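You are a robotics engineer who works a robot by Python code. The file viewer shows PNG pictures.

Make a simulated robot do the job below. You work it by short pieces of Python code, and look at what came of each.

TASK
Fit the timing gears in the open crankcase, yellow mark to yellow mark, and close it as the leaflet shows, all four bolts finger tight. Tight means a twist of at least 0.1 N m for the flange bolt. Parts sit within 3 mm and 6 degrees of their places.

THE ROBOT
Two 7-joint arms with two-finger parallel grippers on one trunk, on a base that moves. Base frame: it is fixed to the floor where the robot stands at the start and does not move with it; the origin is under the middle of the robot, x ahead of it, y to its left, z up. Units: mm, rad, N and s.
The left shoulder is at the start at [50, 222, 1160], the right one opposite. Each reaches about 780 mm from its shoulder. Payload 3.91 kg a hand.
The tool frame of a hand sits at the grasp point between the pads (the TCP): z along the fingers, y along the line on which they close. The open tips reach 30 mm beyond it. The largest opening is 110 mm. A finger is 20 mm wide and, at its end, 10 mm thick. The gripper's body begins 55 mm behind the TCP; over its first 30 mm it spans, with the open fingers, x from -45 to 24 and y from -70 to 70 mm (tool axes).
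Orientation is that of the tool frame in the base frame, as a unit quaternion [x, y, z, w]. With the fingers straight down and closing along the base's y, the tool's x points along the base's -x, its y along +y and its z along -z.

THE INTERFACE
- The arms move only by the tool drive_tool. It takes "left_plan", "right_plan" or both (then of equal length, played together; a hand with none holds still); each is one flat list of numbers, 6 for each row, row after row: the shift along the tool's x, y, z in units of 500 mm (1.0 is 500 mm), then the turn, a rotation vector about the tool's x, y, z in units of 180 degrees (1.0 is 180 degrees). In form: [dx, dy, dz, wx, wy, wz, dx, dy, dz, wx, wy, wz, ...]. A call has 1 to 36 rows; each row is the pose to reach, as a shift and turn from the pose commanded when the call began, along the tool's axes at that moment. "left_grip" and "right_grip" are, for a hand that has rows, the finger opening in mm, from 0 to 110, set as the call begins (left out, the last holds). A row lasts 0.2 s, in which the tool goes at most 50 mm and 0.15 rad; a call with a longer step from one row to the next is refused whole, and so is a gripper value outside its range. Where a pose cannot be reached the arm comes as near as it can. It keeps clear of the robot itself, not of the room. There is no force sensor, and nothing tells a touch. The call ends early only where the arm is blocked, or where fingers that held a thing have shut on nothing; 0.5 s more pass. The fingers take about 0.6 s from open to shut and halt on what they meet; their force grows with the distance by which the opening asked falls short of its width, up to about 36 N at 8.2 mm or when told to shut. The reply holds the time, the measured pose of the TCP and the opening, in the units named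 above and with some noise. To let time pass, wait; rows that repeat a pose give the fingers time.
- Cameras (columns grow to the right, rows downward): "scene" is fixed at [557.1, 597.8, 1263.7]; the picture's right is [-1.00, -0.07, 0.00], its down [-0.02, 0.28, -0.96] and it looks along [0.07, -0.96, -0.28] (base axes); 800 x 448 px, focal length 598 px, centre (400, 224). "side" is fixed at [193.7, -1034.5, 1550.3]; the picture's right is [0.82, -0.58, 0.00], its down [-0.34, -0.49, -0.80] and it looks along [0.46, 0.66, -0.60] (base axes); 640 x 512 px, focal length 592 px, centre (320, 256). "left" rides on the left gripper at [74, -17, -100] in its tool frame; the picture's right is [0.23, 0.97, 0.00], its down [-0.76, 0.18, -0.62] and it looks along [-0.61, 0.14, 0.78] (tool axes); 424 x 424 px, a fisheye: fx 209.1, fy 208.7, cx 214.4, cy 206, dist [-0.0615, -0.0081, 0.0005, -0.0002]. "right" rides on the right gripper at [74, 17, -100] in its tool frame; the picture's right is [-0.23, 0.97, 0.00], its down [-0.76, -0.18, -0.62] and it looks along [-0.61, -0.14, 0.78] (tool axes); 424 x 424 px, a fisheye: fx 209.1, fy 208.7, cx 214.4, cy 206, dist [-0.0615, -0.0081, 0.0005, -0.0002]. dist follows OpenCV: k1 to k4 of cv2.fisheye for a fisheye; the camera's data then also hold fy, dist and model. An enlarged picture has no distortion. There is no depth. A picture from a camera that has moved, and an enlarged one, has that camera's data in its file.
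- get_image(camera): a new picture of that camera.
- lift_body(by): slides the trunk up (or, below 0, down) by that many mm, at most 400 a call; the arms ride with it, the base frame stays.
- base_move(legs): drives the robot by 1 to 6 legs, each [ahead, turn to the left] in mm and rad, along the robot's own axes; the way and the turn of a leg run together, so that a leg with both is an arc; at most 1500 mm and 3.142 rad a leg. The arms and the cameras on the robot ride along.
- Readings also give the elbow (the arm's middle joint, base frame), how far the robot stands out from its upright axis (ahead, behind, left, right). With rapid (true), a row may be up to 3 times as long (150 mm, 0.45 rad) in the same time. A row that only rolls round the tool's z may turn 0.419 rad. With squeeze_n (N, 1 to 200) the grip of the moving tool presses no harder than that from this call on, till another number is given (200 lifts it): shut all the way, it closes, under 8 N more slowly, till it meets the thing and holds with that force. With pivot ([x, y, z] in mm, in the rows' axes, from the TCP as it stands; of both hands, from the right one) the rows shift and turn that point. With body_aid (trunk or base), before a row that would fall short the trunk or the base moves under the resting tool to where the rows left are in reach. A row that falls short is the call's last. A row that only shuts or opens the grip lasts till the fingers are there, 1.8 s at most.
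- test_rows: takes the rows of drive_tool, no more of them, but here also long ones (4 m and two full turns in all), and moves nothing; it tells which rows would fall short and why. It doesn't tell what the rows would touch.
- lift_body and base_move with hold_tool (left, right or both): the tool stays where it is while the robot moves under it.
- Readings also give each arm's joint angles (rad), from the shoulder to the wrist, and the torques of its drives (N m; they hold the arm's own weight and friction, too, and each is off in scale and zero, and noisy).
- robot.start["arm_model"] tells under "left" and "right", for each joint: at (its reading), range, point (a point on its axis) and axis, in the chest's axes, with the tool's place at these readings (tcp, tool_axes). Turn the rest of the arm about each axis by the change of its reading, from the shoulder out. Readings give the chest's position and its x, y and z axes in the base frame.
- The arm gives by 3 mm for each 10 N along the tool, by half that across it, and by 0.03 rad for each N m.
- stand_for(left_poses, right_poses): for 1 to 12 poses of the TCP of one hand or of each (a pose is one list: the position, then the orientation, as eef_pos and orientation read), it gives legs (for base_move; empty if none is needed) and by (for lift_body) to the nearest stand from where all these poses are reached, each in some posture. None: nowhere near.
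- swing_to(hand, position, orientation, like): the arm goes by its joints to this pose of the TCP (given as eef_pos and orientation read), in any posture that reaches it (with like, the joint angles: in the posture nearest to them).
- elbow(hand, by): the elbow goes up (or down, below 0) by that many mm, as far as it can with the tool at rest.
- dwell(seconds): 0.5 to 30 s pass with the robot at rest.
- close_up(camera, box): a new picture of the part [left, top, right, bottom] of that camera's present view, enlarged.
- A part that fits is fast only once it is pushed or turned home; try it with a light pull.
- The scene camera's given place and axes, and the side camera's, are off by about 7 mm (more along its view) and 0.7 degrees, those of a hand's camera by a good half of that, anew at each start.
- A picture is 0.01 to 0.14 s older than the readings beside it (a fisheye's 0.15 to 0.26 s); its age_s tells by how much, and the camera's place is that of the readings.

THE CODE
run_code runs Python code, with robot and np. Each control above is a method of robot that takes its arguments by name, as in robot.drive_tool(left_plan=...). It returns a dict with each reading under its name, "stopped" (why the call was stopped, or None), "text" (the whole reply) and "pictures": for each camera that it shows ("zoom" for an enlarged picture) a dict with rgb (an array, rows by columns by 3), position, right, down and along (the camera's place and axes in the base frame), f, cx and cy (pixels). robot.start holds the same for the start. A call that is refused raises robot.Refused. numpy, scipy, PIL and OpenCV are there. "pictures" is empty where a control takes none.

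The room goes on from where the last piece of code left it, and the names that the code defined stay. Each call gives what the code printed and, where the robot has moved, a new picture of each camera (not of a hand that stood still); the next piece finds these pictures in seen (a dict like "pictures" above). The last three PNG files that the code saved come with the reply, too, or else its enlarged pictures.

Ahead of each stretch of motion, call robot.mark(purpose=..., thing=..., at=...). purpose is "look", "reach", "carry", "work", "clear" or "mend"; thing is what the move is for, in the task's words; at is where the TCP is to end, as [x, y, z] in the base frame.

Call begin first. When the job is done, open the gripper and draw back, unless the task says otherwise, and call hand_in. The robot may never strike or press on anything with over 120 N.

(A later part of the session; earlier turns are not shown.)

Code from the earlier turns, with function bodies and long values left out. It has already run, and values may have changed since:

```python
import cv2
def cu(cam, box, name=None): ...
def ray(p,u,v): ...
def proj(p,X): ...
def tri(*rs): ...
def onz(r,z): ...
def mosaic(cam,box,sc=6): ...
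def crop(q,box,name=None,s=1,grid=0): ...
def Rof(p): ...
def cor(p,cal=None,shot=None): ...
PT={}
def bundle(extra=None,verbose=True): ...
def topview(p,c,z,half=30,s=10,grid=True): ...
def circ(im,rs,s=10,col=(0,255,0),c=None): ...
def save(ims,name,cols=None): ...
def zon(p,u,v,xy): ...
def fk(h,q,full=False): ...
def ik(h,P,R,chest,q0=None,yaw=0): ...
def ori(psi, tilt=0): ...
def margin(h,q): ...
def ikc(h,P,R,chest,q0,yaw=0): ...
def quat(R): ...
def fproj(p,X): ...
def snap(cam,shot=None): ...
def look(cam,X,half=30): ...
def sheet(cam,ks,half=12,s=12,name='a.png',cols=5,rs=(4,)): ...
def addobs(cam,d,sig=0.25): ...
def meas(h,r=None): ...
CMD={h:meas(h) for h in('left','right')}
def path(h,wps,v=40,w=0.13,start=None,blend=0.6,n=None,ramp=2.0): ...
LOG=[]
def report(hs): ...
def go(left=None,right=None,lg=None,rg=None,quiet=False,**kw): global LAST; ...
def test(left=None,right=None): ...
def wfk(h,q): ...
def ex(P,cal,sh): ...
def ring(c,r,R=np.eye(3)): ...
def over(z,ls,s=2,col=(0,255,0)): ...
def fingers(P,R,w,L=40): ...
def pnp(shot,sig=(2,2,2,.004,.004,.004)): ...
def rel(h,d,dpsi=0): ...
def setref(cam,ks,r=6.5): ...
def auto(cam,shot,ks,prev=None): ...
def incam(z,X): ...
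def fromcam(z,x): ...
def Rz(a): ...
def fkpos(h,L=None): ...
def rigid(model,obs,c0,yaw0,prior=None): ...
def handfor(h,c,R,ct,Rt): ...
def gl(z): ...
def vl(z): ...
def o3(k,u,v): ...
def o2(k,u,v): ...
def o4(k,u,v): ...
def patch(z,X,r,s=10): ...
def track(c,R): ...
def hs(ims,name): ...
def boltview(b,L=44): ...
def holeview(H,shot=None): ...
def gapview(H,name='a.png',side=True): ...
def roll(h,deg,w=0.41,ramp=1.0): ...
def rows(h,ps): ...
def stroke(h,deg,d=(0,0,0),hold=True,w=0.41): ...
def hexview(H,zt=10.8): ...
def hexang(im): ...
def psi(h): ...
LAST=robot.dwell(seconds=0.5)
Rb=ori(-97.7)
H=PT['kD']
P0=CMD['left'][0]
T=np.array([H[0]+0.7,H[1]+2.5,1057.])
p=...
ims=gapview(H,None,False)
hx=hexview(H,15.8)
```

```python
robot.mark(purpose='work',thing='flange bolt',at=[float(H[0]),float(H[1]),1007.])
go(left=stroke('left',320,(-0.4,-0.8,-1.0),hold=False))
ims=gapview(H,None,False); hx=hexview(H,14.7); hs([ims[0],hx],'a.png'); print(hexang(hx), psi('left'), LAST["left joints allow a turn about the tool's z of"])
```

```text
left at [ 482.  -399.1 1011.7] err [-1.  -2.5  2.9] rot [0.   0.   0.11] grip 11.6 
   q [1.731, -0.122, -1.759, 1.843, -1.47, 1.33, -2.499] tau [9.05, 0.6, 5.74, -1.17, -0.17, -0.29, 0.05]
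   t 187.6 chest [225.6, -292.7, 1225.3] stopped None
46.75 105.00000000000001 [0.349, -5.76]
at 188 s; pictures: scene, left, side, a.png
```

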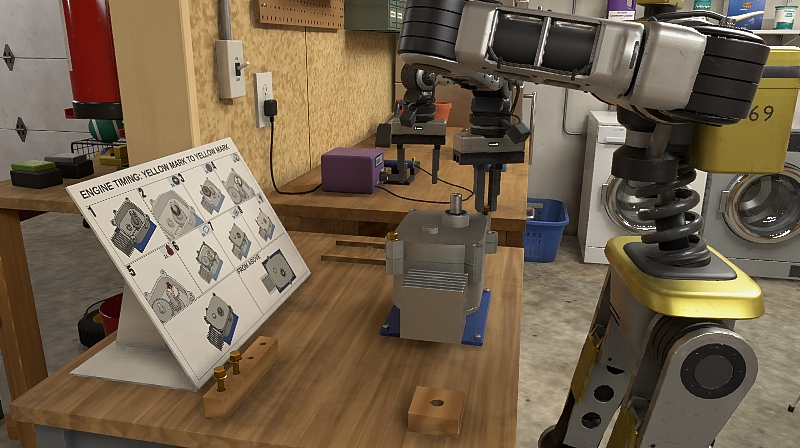

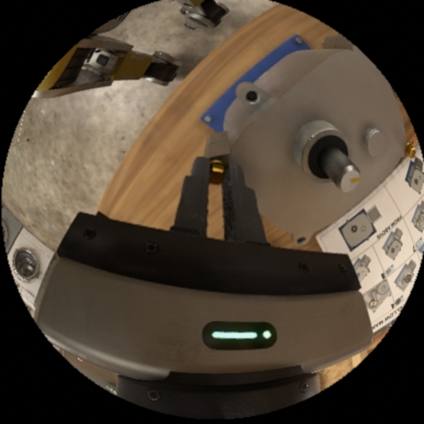

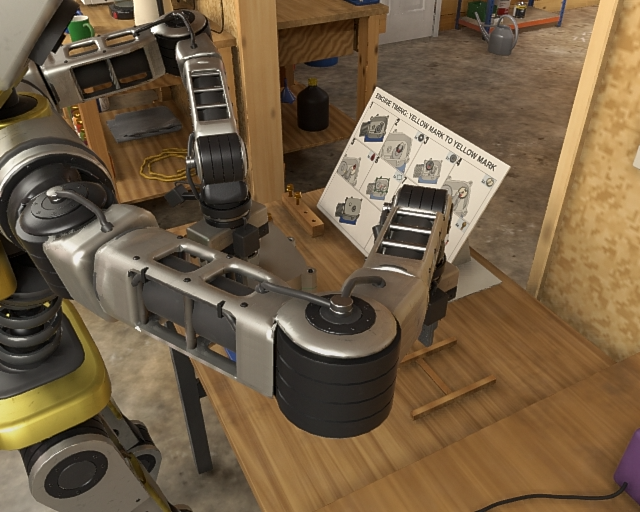

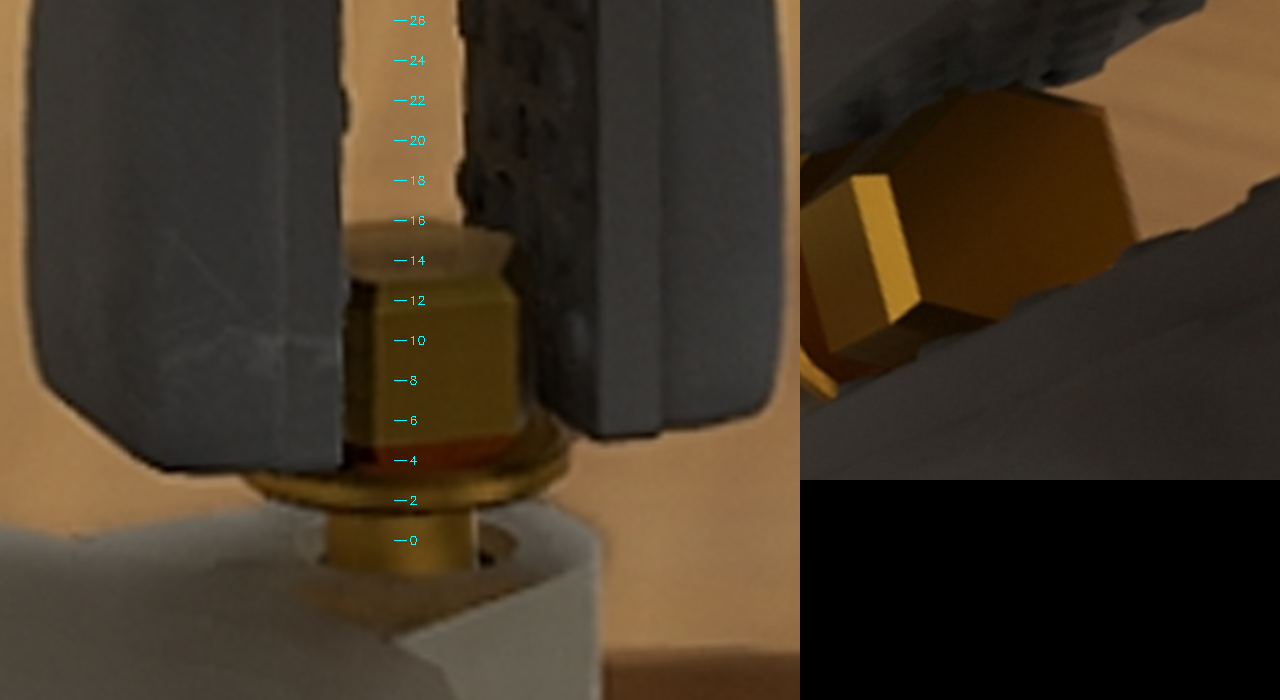

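```python
def rundown(n=3,dz0=1.7):
    go(left=stroke('left',-300,(0,0,dz0)),lg=23,squeeze_n=200,quiet=True)
    for i in range(n):
        print('open',LAST['left_eef_pos'],LAST['left_joint angles'][6])
        go(left=stroke('left',300,(0,0,-1.04)),lg=0,squeeze_n=22,quiet=True)
        print(i,LAST['left_eef_pos'],LAST['left_gripper_width'],LAST['left_joint angles'][6],LAST['left_joint torques'][6])
        if i<n-1: go(left=stroke('left',-300),lg=23,squeeze_n=200,quiet=True)
rundown()
ims=gapview(H,None,False); hx=hexview(H,11.6); hs([ims[0],hx],'a.png'); print(hexang(hx), psi('left'), LAST["left joints allow a turn about the tool's z of"])
```

```text
open [481.7, -399.4, 1011.9] 2.604
0 [482.3, -399.2, 1009.5] 12.2 -2.506 0.02
open [483.4, -397.7, 1011.7] 2.604
1 [482.0, -398.9, 1010.2] 12.2 -2.508 -0.03
open [482.5, -399.0, 1009.3] 2.618
2 [482.8, -397.6, 1009.0] 12.0 -2.498 -0.02
45.75 105.00000000000001 [0.349, -5.76]
at 210 s; pictures: scene, side, a.png
```

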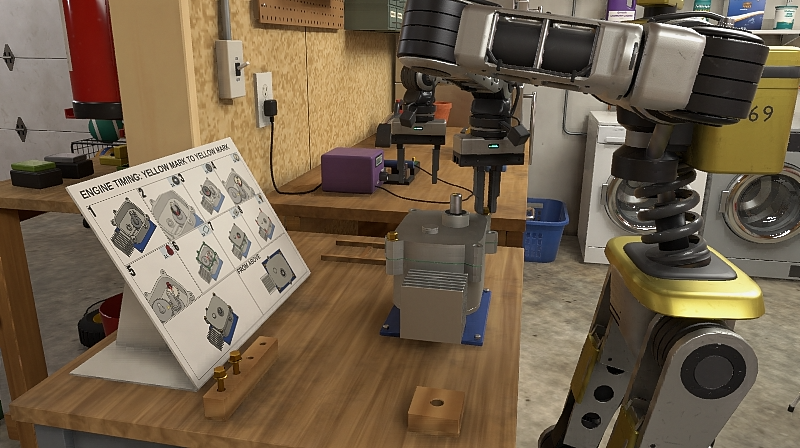

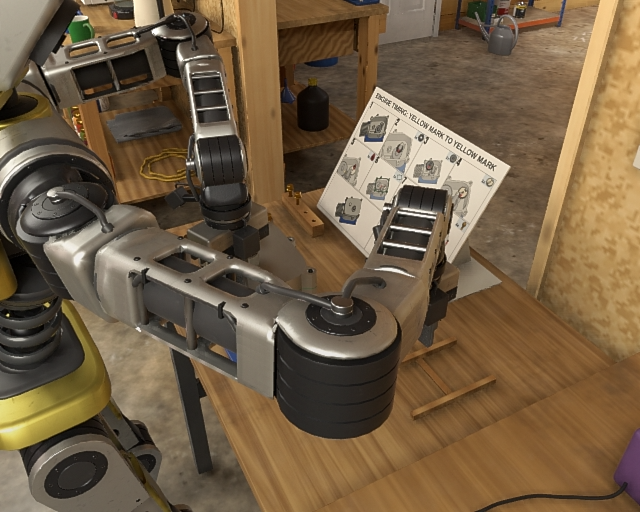

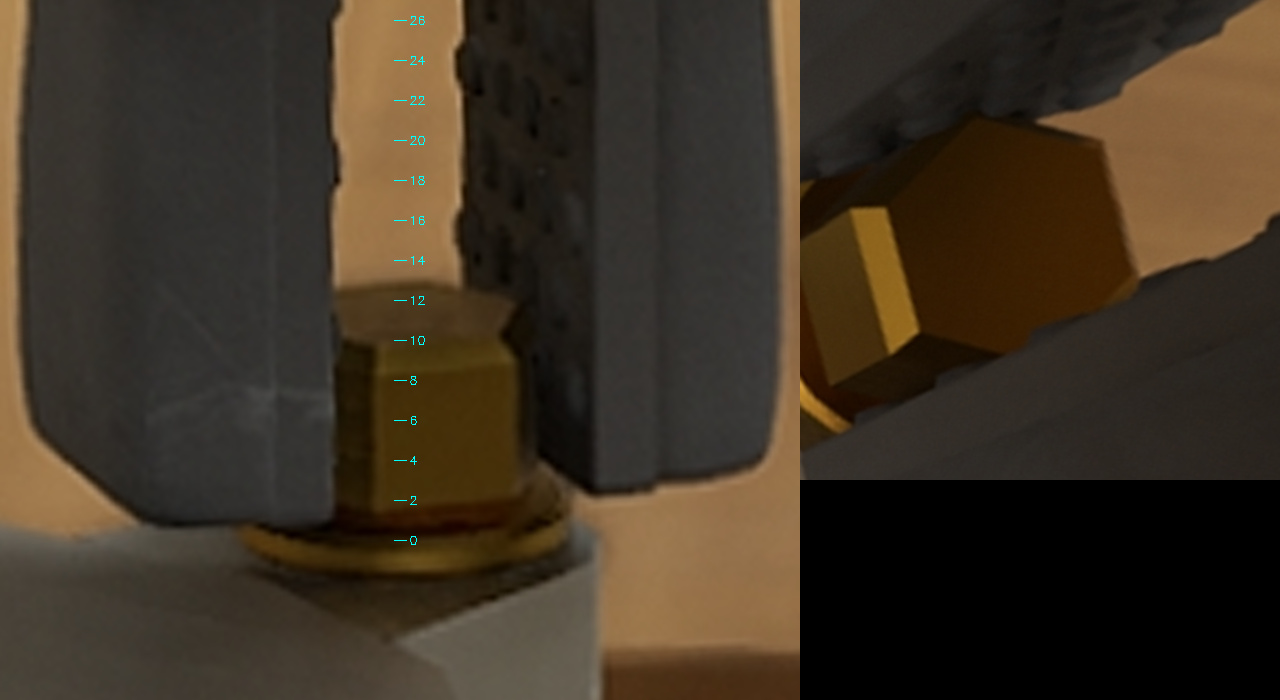

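```python
go(left=stroke('left',-300),lg=23,squeeze_n=200,quiet=True); print('open tau',LAST['left_joint torques'][6])
go(left=stroke('left',250,(0,0,-0.9)),lg=0,squeeze_n=200)
def tightview():
    ims=gapview(H,None,False); hx=hexview(H,10.8); hs([ims[0],hx],'a.png'); a=hexang(hx); print('hex',a,'psi',psi('left'),'lag',(a-psi('left')+10)%60-10, LAST["left joints allow a turn about the tool's z of"])
tightview()
```

```text
open tau 0.04
left at [ 482.9 -398.7 1007.2] err [-0.1 -2.1  0.7] rot [0.   0.   0.29] grip 12.1 
   q [1.752, -0.127, -1.785, 1.843, -1.457, 1.295, -1.627] tau [9.72, 0.9, 5.77, -0.65, 0.0, 0.14, -0.27]
   t 217.4 chest [224.8, -293.6, 1225.0] stopped None
hex 41.25 psi 155.00000000000003 lag 6.249999999999972 [1.222, -4.712]
at 217 s; pictures: scene, left, side, a.png
```

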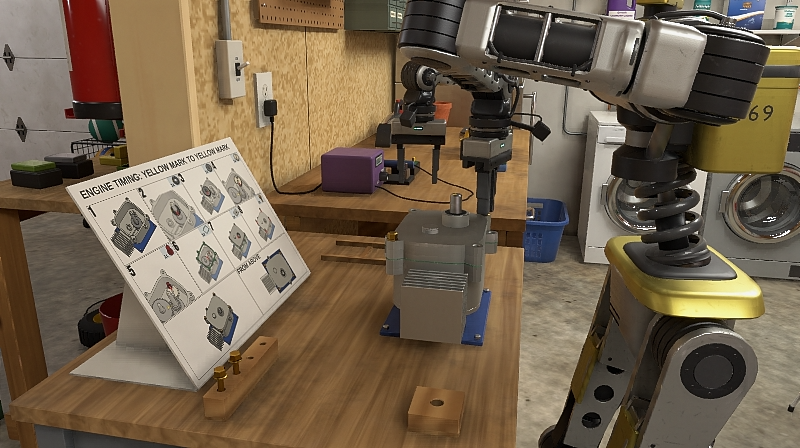

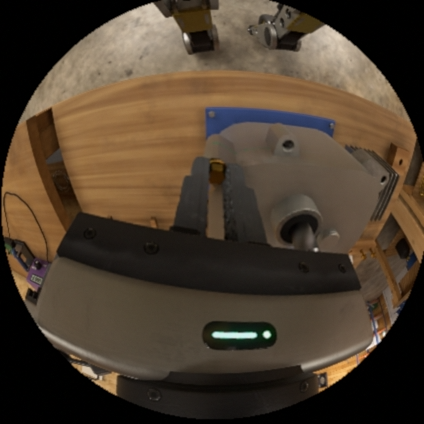

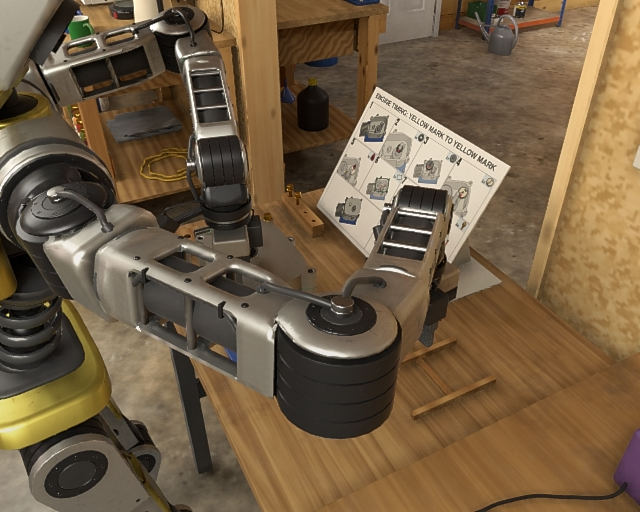

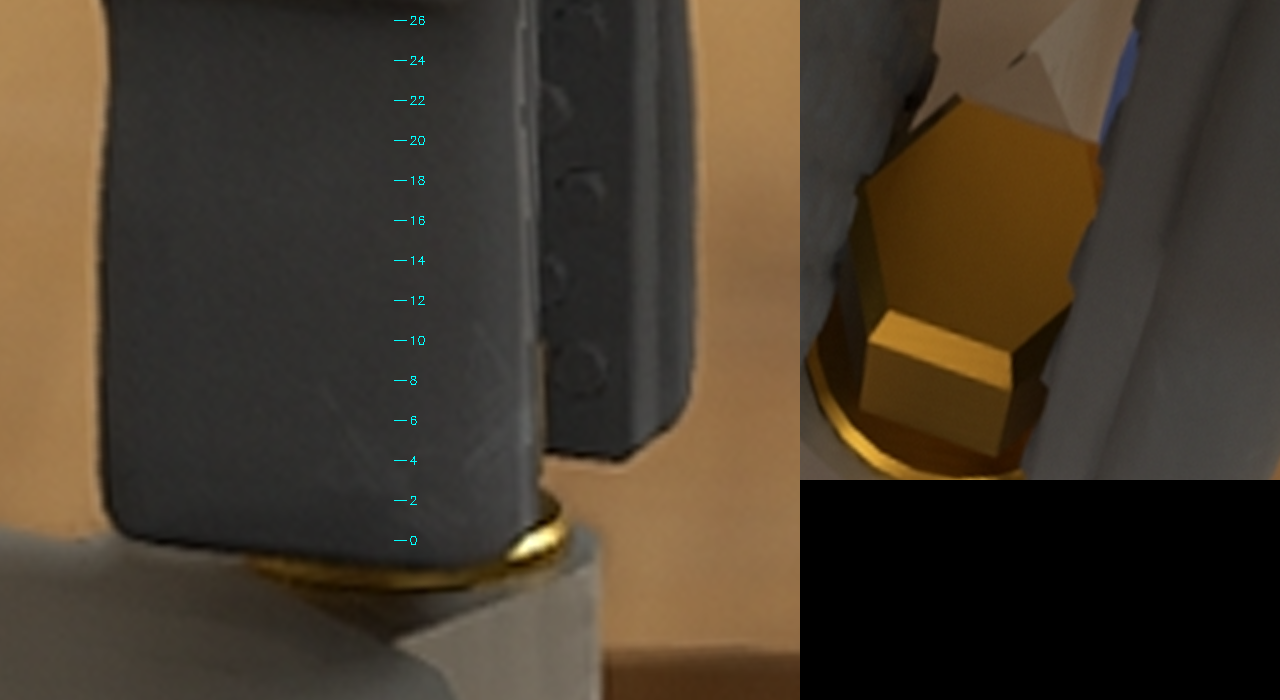

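```python
P1,R1=rel('left',(0,0,40),8)
robot.mark(purpose='clear',thing='flange bolt',at=[float(x) for x in P1])
go(left=[CMD['left']]+path('left',[(P1,R1)],v=25),lg=25,squeeze_n=200,quiet=True)
H=PT['kB']; T=np.array([630.0,-243.4,1007.0])
p=path('left',[([500,-378,1080],ori(172)),([570,-306,1082],ori(195)),(T+[0,0,45],ori(209)),(T,ori(209))],v=35,w=0.14,blend=0.6,ramp=3)
print(np.array([x[0] for x in p]).round(0))
robot.mark(purpose='reach',thing='flange bolt',at=[float(H[0]),float(H[1]),1007.])
go(left=p)
ims=gapview(H,None,True); hx=hexview(H,10.8); hs([ims[0],ims[1],hx],'a.png'); print(hexang(hx),psi('left'))
```

```text
[[ 485. -394. 1051.]
 [ 492. -386. 1065.]
 [ 508. -370. 1079.]
 [ 531. -346. 1081.]
 [ 555. -322. 1082.]
 [ 578. -297. 1078.]
 [ 601. -274. 1067.]
 [ 622. -251. 1054.]
 [ 630. -243. 1029.]
 [ 630. -243. 1013.]
 [ 630. -243. 1007.]]
left at [ 628.4 -243.3 1007.4] err [-1.6  0.1  0.4] rot [-0.25  0.05 -0.4 ] grip 24.8 
   q [1.766, 0.403, -1.892, 1.815, -1.447, 1.29, -1.264] tau [12.41, 0.07, 5.66, -0.36, -0.05, 0.0, 0.08]
   t 221.5 chest [226.0, -293.7, 1226.8] stopped None
34.25 -151.00000000000003
at 222 s; pictures: scene, left, side
```

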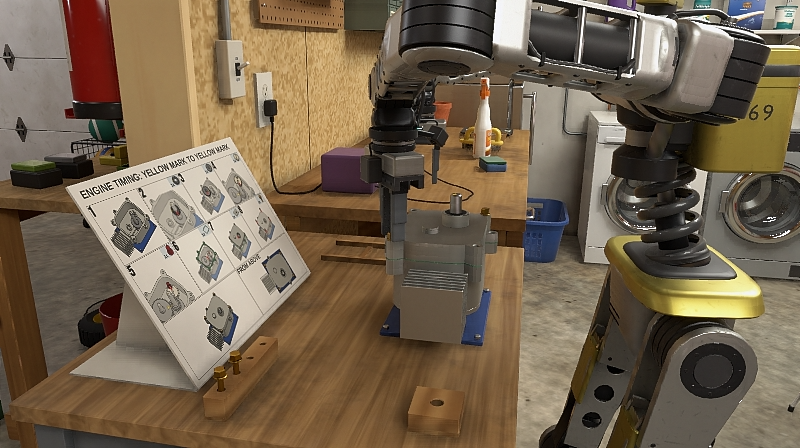

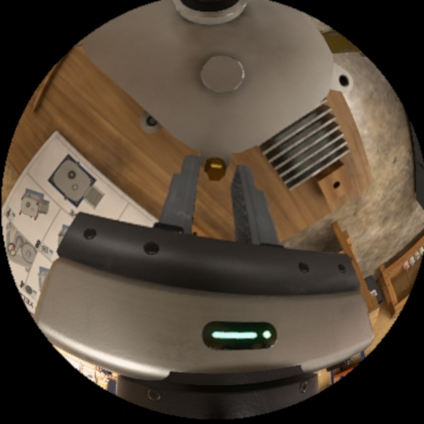

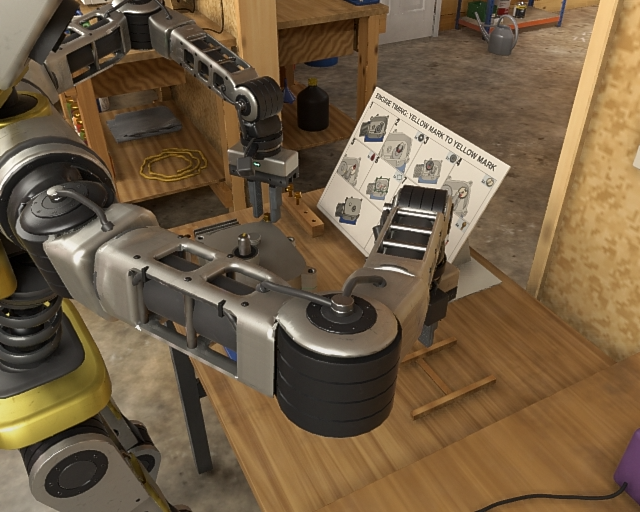

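```python
hs([ims[0],ims[1],hx],'b.png')
for i in range(3):
    hx=hexview(H,10.8); print(hexang(hx))
z=look('left',H+[0,0,8],22); hs([z['rgb'],hx],'a.png')
```

```text
34.25
34.25
34.25
at 222 s; pictures: a.png
```

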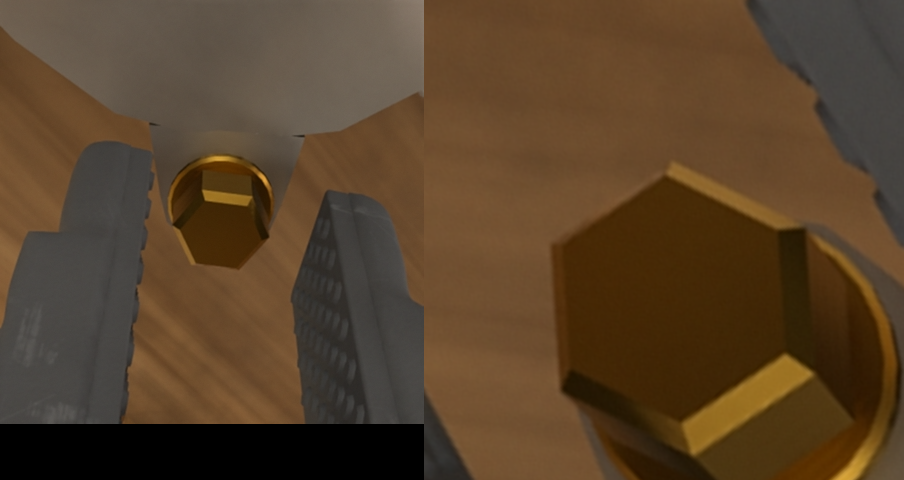

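```python
imD=gapview(PT['kD'],None,False)[0]
z=look('scene',PT['kD']+[0,0,10],15); q=cor(z); d=PT['kD']-q['position']; a=np.cross(d,[0,0,1]); a/=np.linalg.norm(a)
for ang,col in((41.25,(0,255,0)),(46,(255,0,0))):
    for k in range(6):
        t=np.radians(ang+30+60*k); v=np.array([np.cos(t),np.sin(t),0])*7.5
        if v@d<0: x=int(400+20*v@a); cv2.line(imD,(x,470 if ang<45 else 500),(x,495 if ang<45 else 525),col,1)
hs([imD],'a.png')
for L,C in LOG[-32:]:
    R=C['left'][1]; print(L['t'],round(np.degrees(np.arctan2(R[1,0],R[0,0])),1),L['left_gripper_width'],L['left_joint angles'][6],L['left_joint torques'][6],L['left_eef_pos'])
```

```text
144.0 65.0 22.5 2.442 0.05 [630.1, -245.9, 1010.3]
147.6 125.0 13.8 -2.728 0.06 [630.6, -246.1, 1010.3]
151.3 65.0 22.9 2.445 0.01 [630.6, -246.3, 1007.7]
155.2 125.0 13.6 -2.724 0.03 [630.6, -246.1, 1007.9]
158.9 65.0 22.9 2.45 0.0 [629.8, -246.9, 1008.0]
161.9 -125.0 13.4 -0.812 0.03 [630.1, -246.1, 1008.0]
162.5 -140.0 13.4 -1.07 0.0 [630.1, -246.1, 1008.0]
163.1 -155.0 13.4 -1.328 -0.07 [630.0, -246.0, 1007.9]
163.7 -170.0 13.3 -1.6 0.0 [631.2, -246.5, 1007.3]
164.4 175.0 12.4 -1.861 0.1 [631.1, -246.5, 1007.4]
165.1 160.0 12.1 -2.117 -0.1 [631.0, -246.7, 1007.4]
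165.6 145.0 12.6 -2.374 -0.17 [630.8, -246.8, 1007.3]
167.9 137.0 13.0 -2.51 -0.17 [630.8, -246.7, 1007.1]
168.4 129.0 13.5 -2.651 -0.13 [630.9, -246.9, 1007.1]
170.7 147.0 26.6 -2.354 0.05 [630.7, -244.0, 1043.7]
174.5 -97.7 26.6 -1.199 -0.01 [809.3, -100.0, 930.6]
175.6 -97.7 26.6 -1.223 0.14 [808.3, -100.3, 901.7]
176.1 -97.7 11.6 -1.211 0.06 [808.3, -100.4, 901.7]
181.0 45.0 11.6 2.409 0.08 [482.2, -400.1, 1056.9]
182.3 62.0 11.6 2.644 0.01 [483.7, -398.0, 1045.7]
184.2 65.0 11.6 2.89 0.07 [483.7, -398.2, 1011.2]
187.6 105.0 11.6 -2.499 0.05 [482.0, -399.1, 1011.7]
191.3 45.0 22.8 2.604 0.09 [481.7, -399.4, 1011.9]
195.2 105.0 12.2 -2.506 0.02 [482.3, -399.2, 1009.5]
198.9 45.0 23.2 2.604 0.11 [483.4, -397.7, 1011.7]
202.7 105.0 12.2 -2.508 -0.03 [482.0, -398.9, 1010.2]
206.4 45.0 23.1 2.618 0.05 [482.5, -399.0, 1009.3]
210.4 105.0 12.0 -2.498 -0.02 [482.8, -397.6, 1009.0]
214.1 45.0 23.0 2.627 0.04 [483.2, -397.5, 1008.8]
217.4 155.0 12.1 -1.627 -0.27 [482.9, -398.7, 1007.2]
219.0 163.0 24.8 -1.51 0.1 [483.7, -399.5, 1048.0]
221.5 -151.0 24.8 -1.264 0.08 [628.4, -243.3, 1007.4]
at 222 s; pictures: a.png
```

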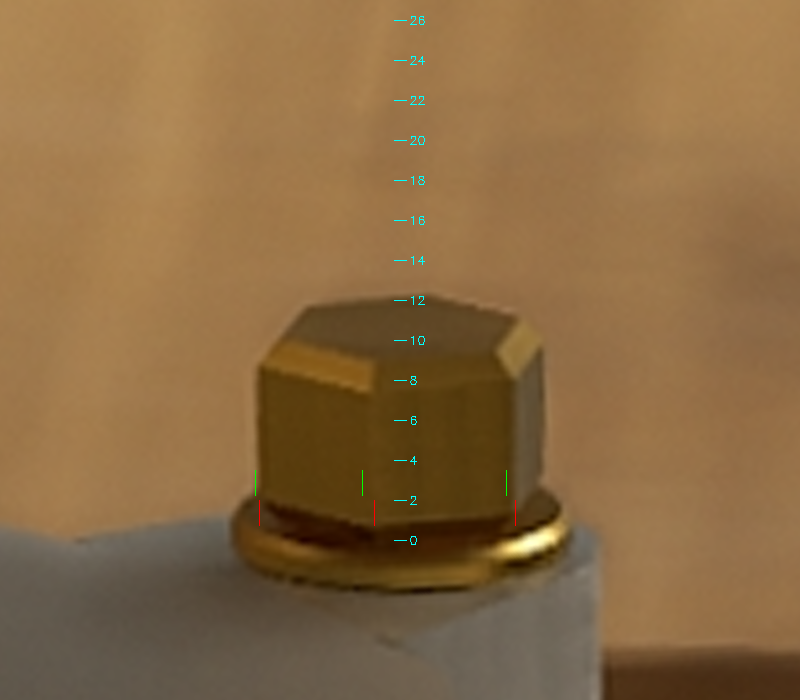

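```python
robot.mark(purpose='work',thing='flange bolt',at=[float(H[0]),float(H[1]),1007.])
a0=rel('left',(0.7,-1.3,0)); 
go(left=[a0,a0,rel('left',(0.7,-1.3,0),-5),rel('left',(0.7,-1.3,0),-10)],lg=0,squeeze_n=200)
tightview()
```

```text
left at [ 629.4 -246.6 1007.7] err [-1.3 -1.9  0.7] rot [0.08 0.25 0.58] grip 12.4 
   q [1.758, 0.398, -1.881, 1.806, -1.452, 1.304, -1.422] tau [12.82, -0.33, 6.3, -0.85, -0.43, -0.78, -0.29]
   t 222.7 chest [225.2, -292.4, 1226.0] stopped None
hex 28.75 psi -161.0 lag 9.75 [1.571, -4.712]
at 223 s; pictures: scene, left, side, a.png
```

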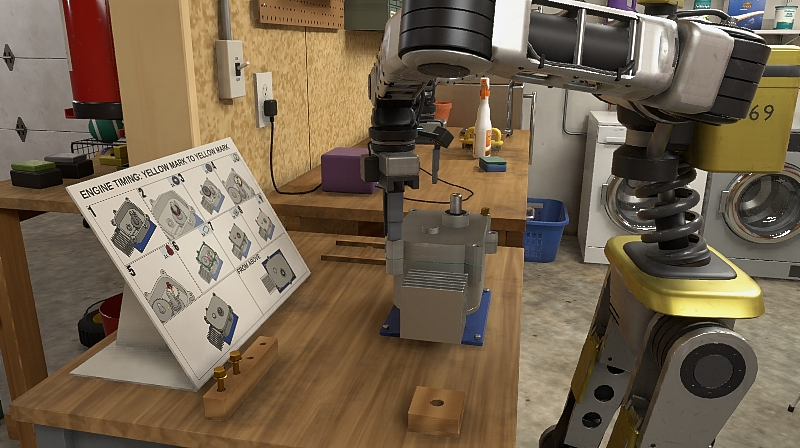

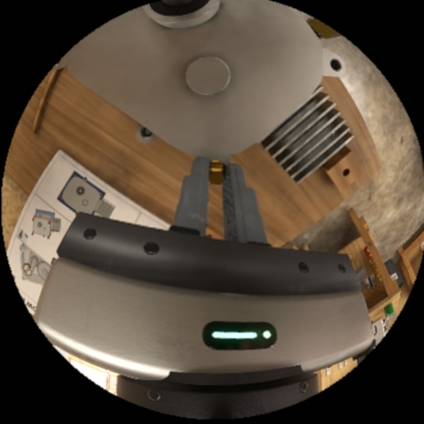

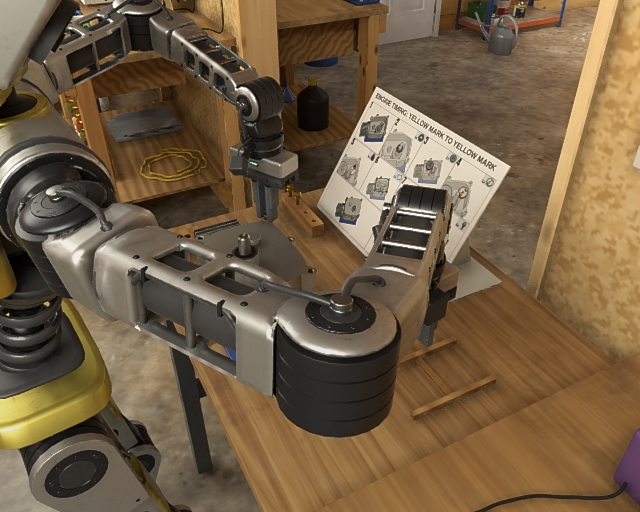

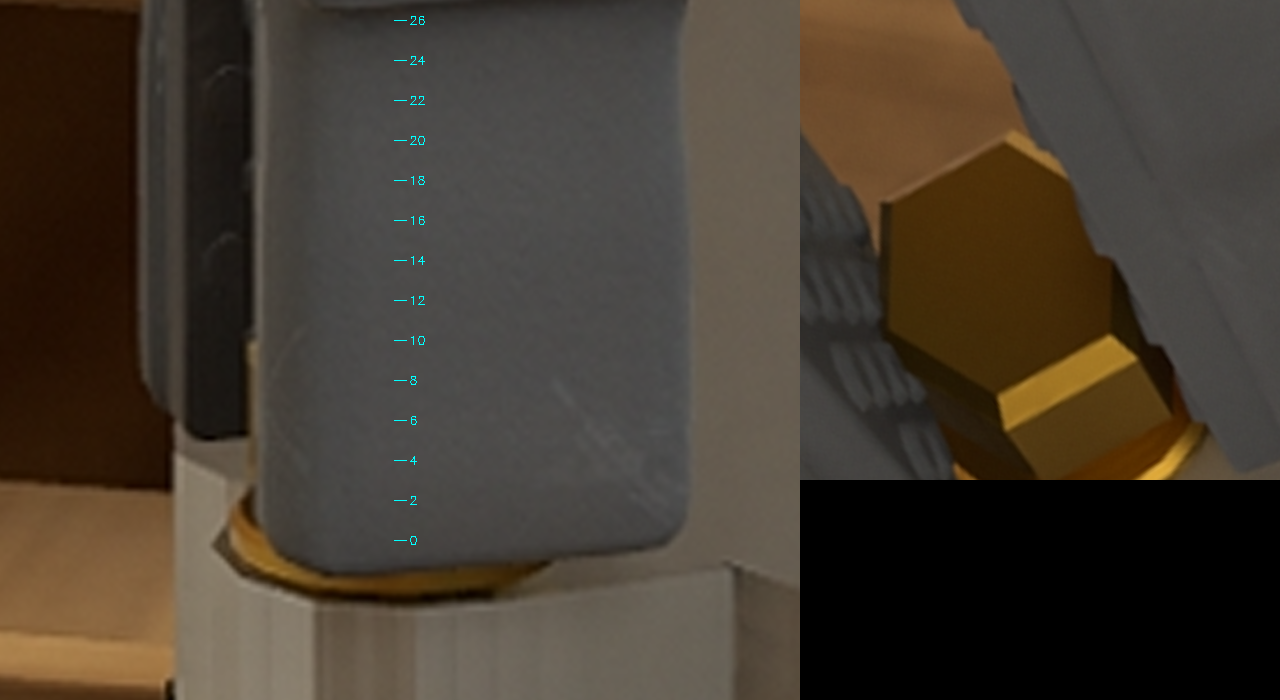

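```python
b=PT['b2']; Rb=ori(-97.7)
P1,R1=rel('left',(0,0,30),0)
robot.mark(purpose='clear',thing='flange bolt',at=[float(x) for x in P1])
go(left=[CMD['left']]+path('left',[(P1,R1)],v=25),lg=26.5,squeeze_n=200,quiet=True)
T=np.array([b[0]+0.1,b[1]+3.2,900.2])
p=path('left',[((P1+T)/2*[1,1,0]+[0,0,1030],ori(-128)),(T+[0,0,75],Rb),(T,Rb)],v=35,w=0.14,blend=0.9,ramp=3)
print(np.array([x[0] for x in p]).round(0)); test(left=p)
robot.mark(purpose='reach',thing='flange bolt',at=[float(b[0]),float(b[1]),900.5])
go(left=p)
_=boltview(b)
def restview(K,angs):
    im=gapview(K,None,False)[0]; z=look('scene',K+[0,0,10],15); q=cor(z); d=K-q['position']; a=np.cross(d,[0,0,1]); a/=np.linalg.norm(a)
    for j,(ang,col) in enumerate(zip(angs,((0,255,0),(255,0,0)))):
        for k in range(6):
            t=np.radians(ang+30+60*k); v=np.array([np.cos(t),np.sin(t),0])*7.5
            if v@d<0: x=int(400+20*v@a); cv2.line(im,(x,440+30*j),(x,465+30*j),col,1)
    return im
hs([restview(PT['kB'],(28.75,34.25))],'b.png')
```

```text
[[ 634. -241. 1037.]
 [ 645. -231. 1036.]
 [ 662. -213. 1035.]
 [ 682. -192. 1033.]
 [ 703. -171. 1032.]
 [ 724. -150. 1027.]
 [ 745. -128. 1017.]
 [ 766. -107. 1004.]
 [ 786.  -85.  992.]
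 [ 806.  -65.  977.]
 [ 815.  -57.  948.]
 [ 815.  -56.  921.]
 [ 815.  -56.  905.]
 [ 815.  -56.  900.]]
every row is in reach
left at [815.3 -60.3 899.7] err [ 0.7 -3.9 -0.5] rot [ 0.08 -0.09 -0.17] grip 26.6 
   q [1.464, 0.415, -1.929, 0.826, -1.365, 1.211, -1.306] tau [16.0, 1.19, 3.9, -1.0, -0.07, -0.05, 0.1]
   t 227.2 chest [225.6, -292.7, 1224.1] stopped None
at 227 s; pictures: scene, left, side, a.png, b.png
```

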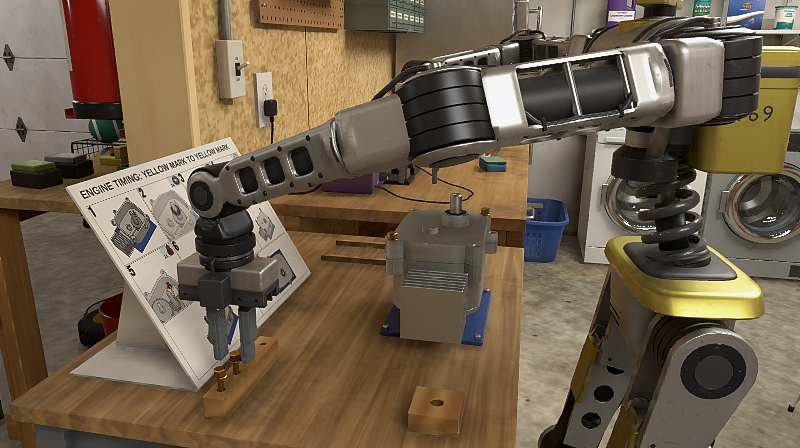

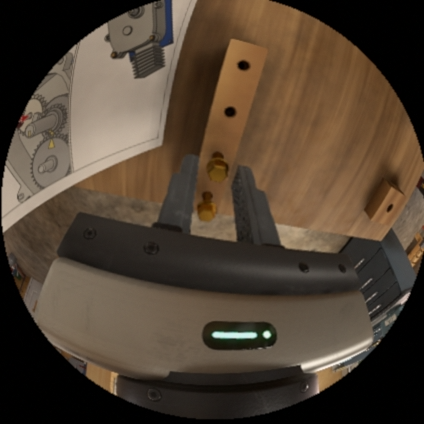

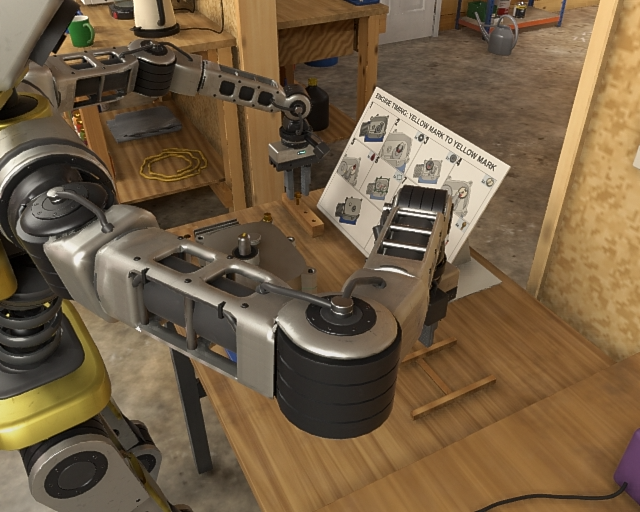

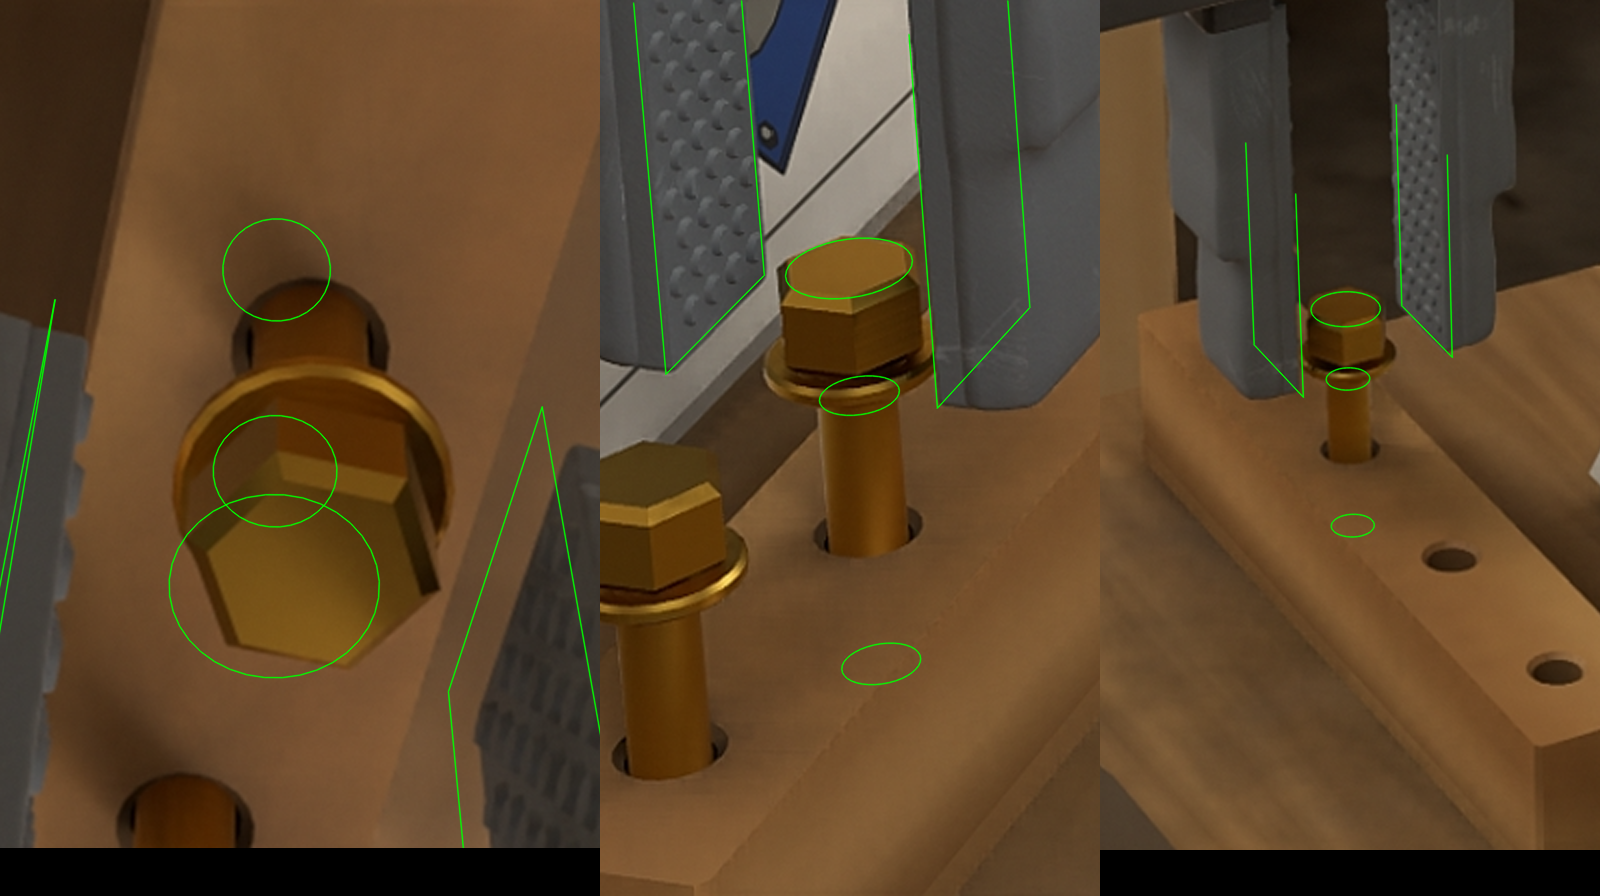

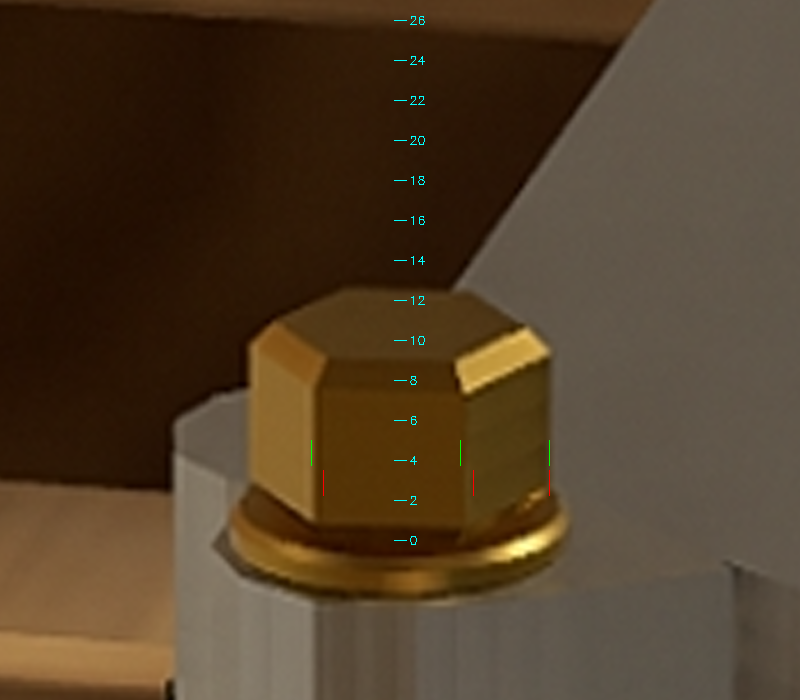

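```python
go(left=[rel('left',(-0.2,0.2,0.2))],lg=0)
assert 11<LAST['left_gripper_width']<14.5
H=PT['kC']; P0=CMD['left'][0]
T=np.array([H[0]+1.0,H[1]+3.2,1056.])
p=path('left',[(P0+[0,0,75],Rb),([745,-175,1075],ori(-50)),([635,-385,1100],ori(45)),(T+[0,0,30],ori(66)),(T,ori(72))],v=38,w=0.14,blend=0.8,ramp=3)
pr=path('right',[rel('right',(-10,-75,10))],n=10)
pr+= [pr[-1]]*(len(p)-len(pr))
print(len(p)); test(left=p,right=pr)
robot.mark(purpose='carry',thing='flange bolt',at=[float(H[0]),float(H[1]),1011.])
go(left=p,right=pr)
_=holeview(H)
hs([restview(PT['kB'],(28.75,34.25)),restview(PT['kD'],(41.25,46))],'b.png')
```

```text
left at [815.4 -60.2 900.1] err [ 1.  -4.  -0.3] rot [-0.33 -0.14 -0.17] grip 11.6 
   q [1.464, 0.419, -1.927, 0.827, -1.363, 1.208, -1.307] tau [15.78, 0.09, 3.64, -1.23, 0.01, 0.15, 0.1]
   t 227.8 chest [225.6, -292.8, 1224.1] stopped None
26
every row is in reach
left at [ 606.2 -414.7 1058. ] err [-1.5 -1.7  2. ] rot [-0.35 -0.11 -0.07] grip 11.6 
   q [2.091, -0.223, -2.077, 1.4, -0.895, 1.122, 2.597] tau [11.55, 4.12, 3.85, -3.32, 0.11, 0.02, 0.1]
right at [ 600.3 -714.4 1010. ] err [0.3 0.6 0. ] rot [-0.08  0.08  0.16] grip 58.5 
   q [1.754, 1.435, -1.854, 1.857, -1.578, 1.466, -1.166] tau [8.24, -1.27, 5.05, 0.34, 0.04, -0.07, -0.06]
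   t 233.5 chest [226.2, -294.2, 1226.2] stopped None
at 233 s; pictures: scene, right, left, side, a.png, b.png
```

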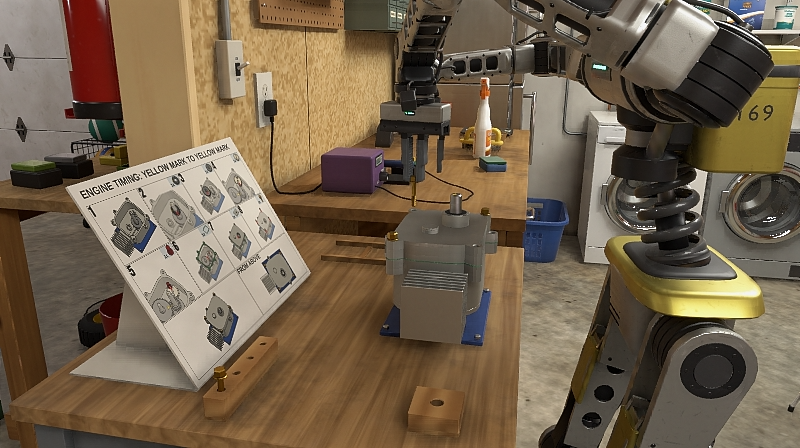

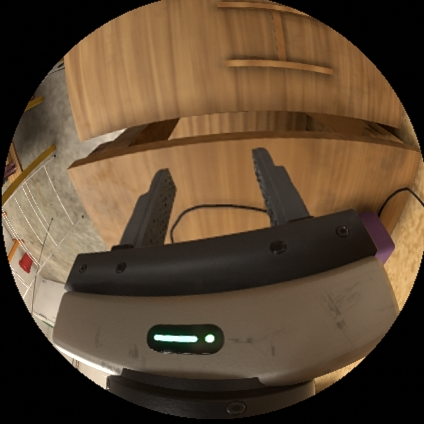

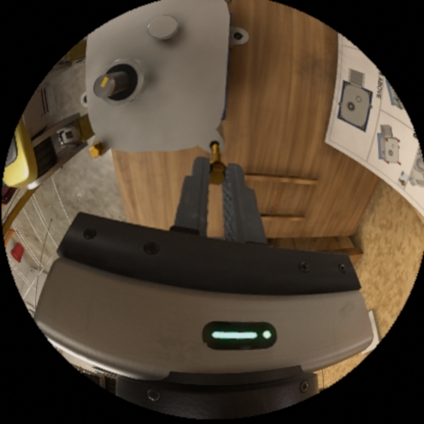

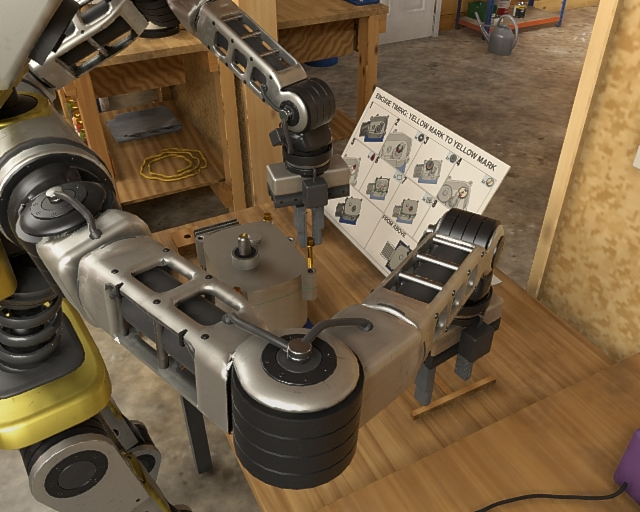

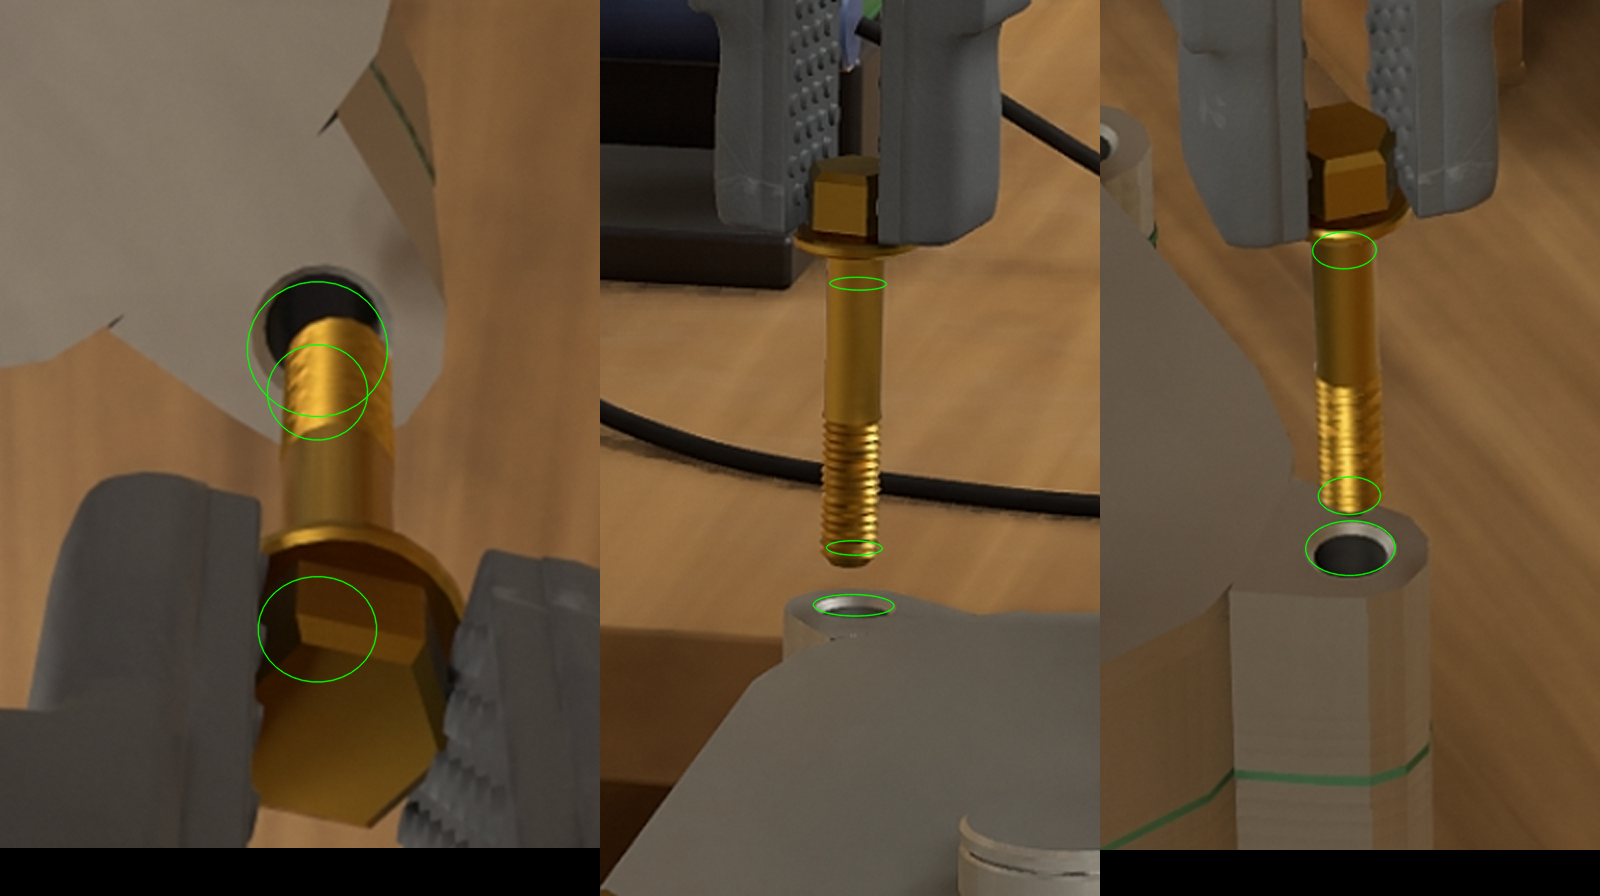

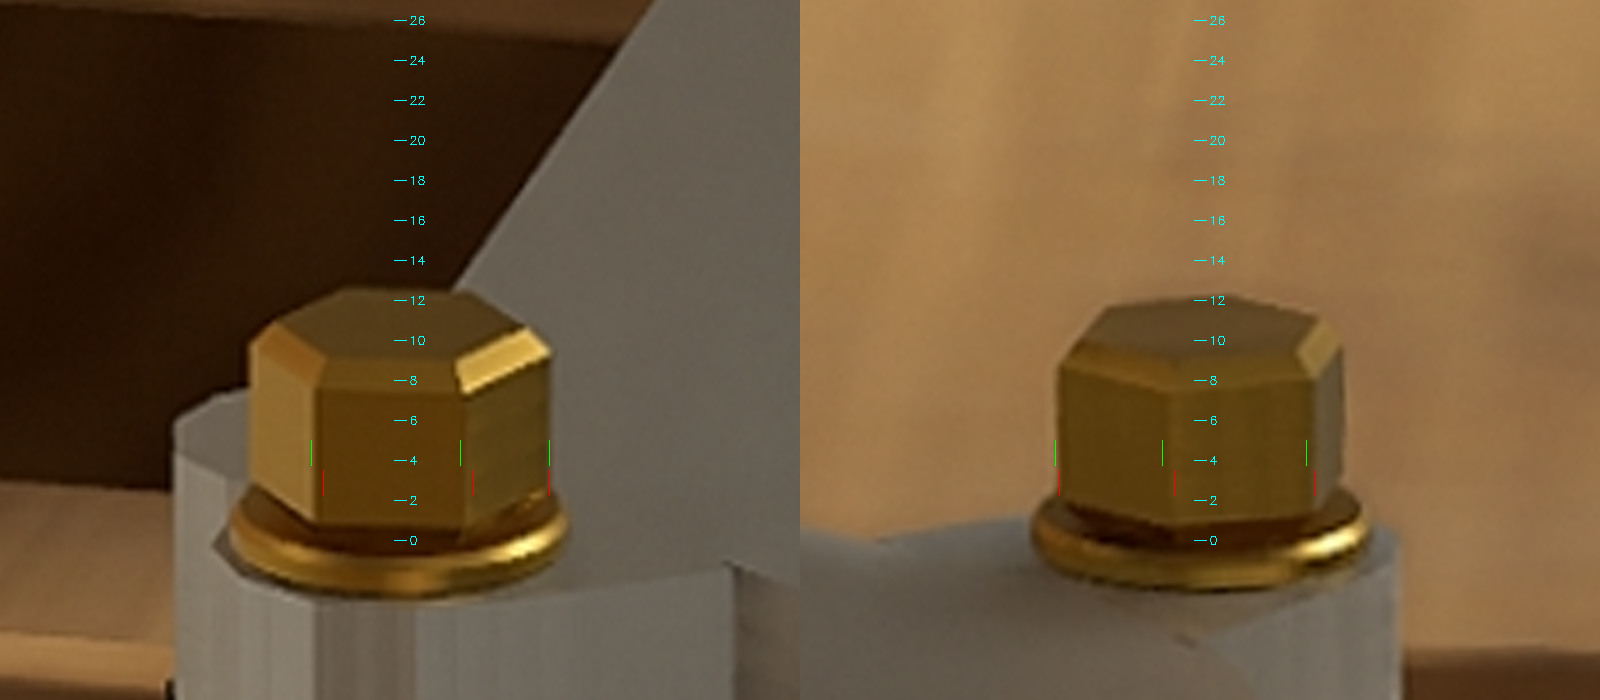

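```python
w1=rel('left',(-0.5,-0.4,-2)); w2=rel('left',(-0.5,-0.4,-47.1),3)
go(left=path('left',[w1,w2],v=8,blend=0.2))
ims=gapview(H,'a.png',True); print(psi('left'), LAST["left joints allow a turn about the tool's z of"])
test(left=roll('left',320))
```

```text
left at [ 607.1 -415.3 1012.1] err [-0.1 -1.9  3.2] rot [-0.16  0.02 -0.37] grip 11.6 
   q [2.016, -0.269, -2.152, 1.388, -0.93, 1.037, 2.66] tau [9.52, 2.5, 3.89, -3.1, 0.12, -0.36, -0.01]
   t 235.4 chest [225.6, -292.4, 1224.5] stopped None
75.0 [5.76, -0.349]
every row is in reach
at 235 s; pictures: scene, left, side, a.png
```

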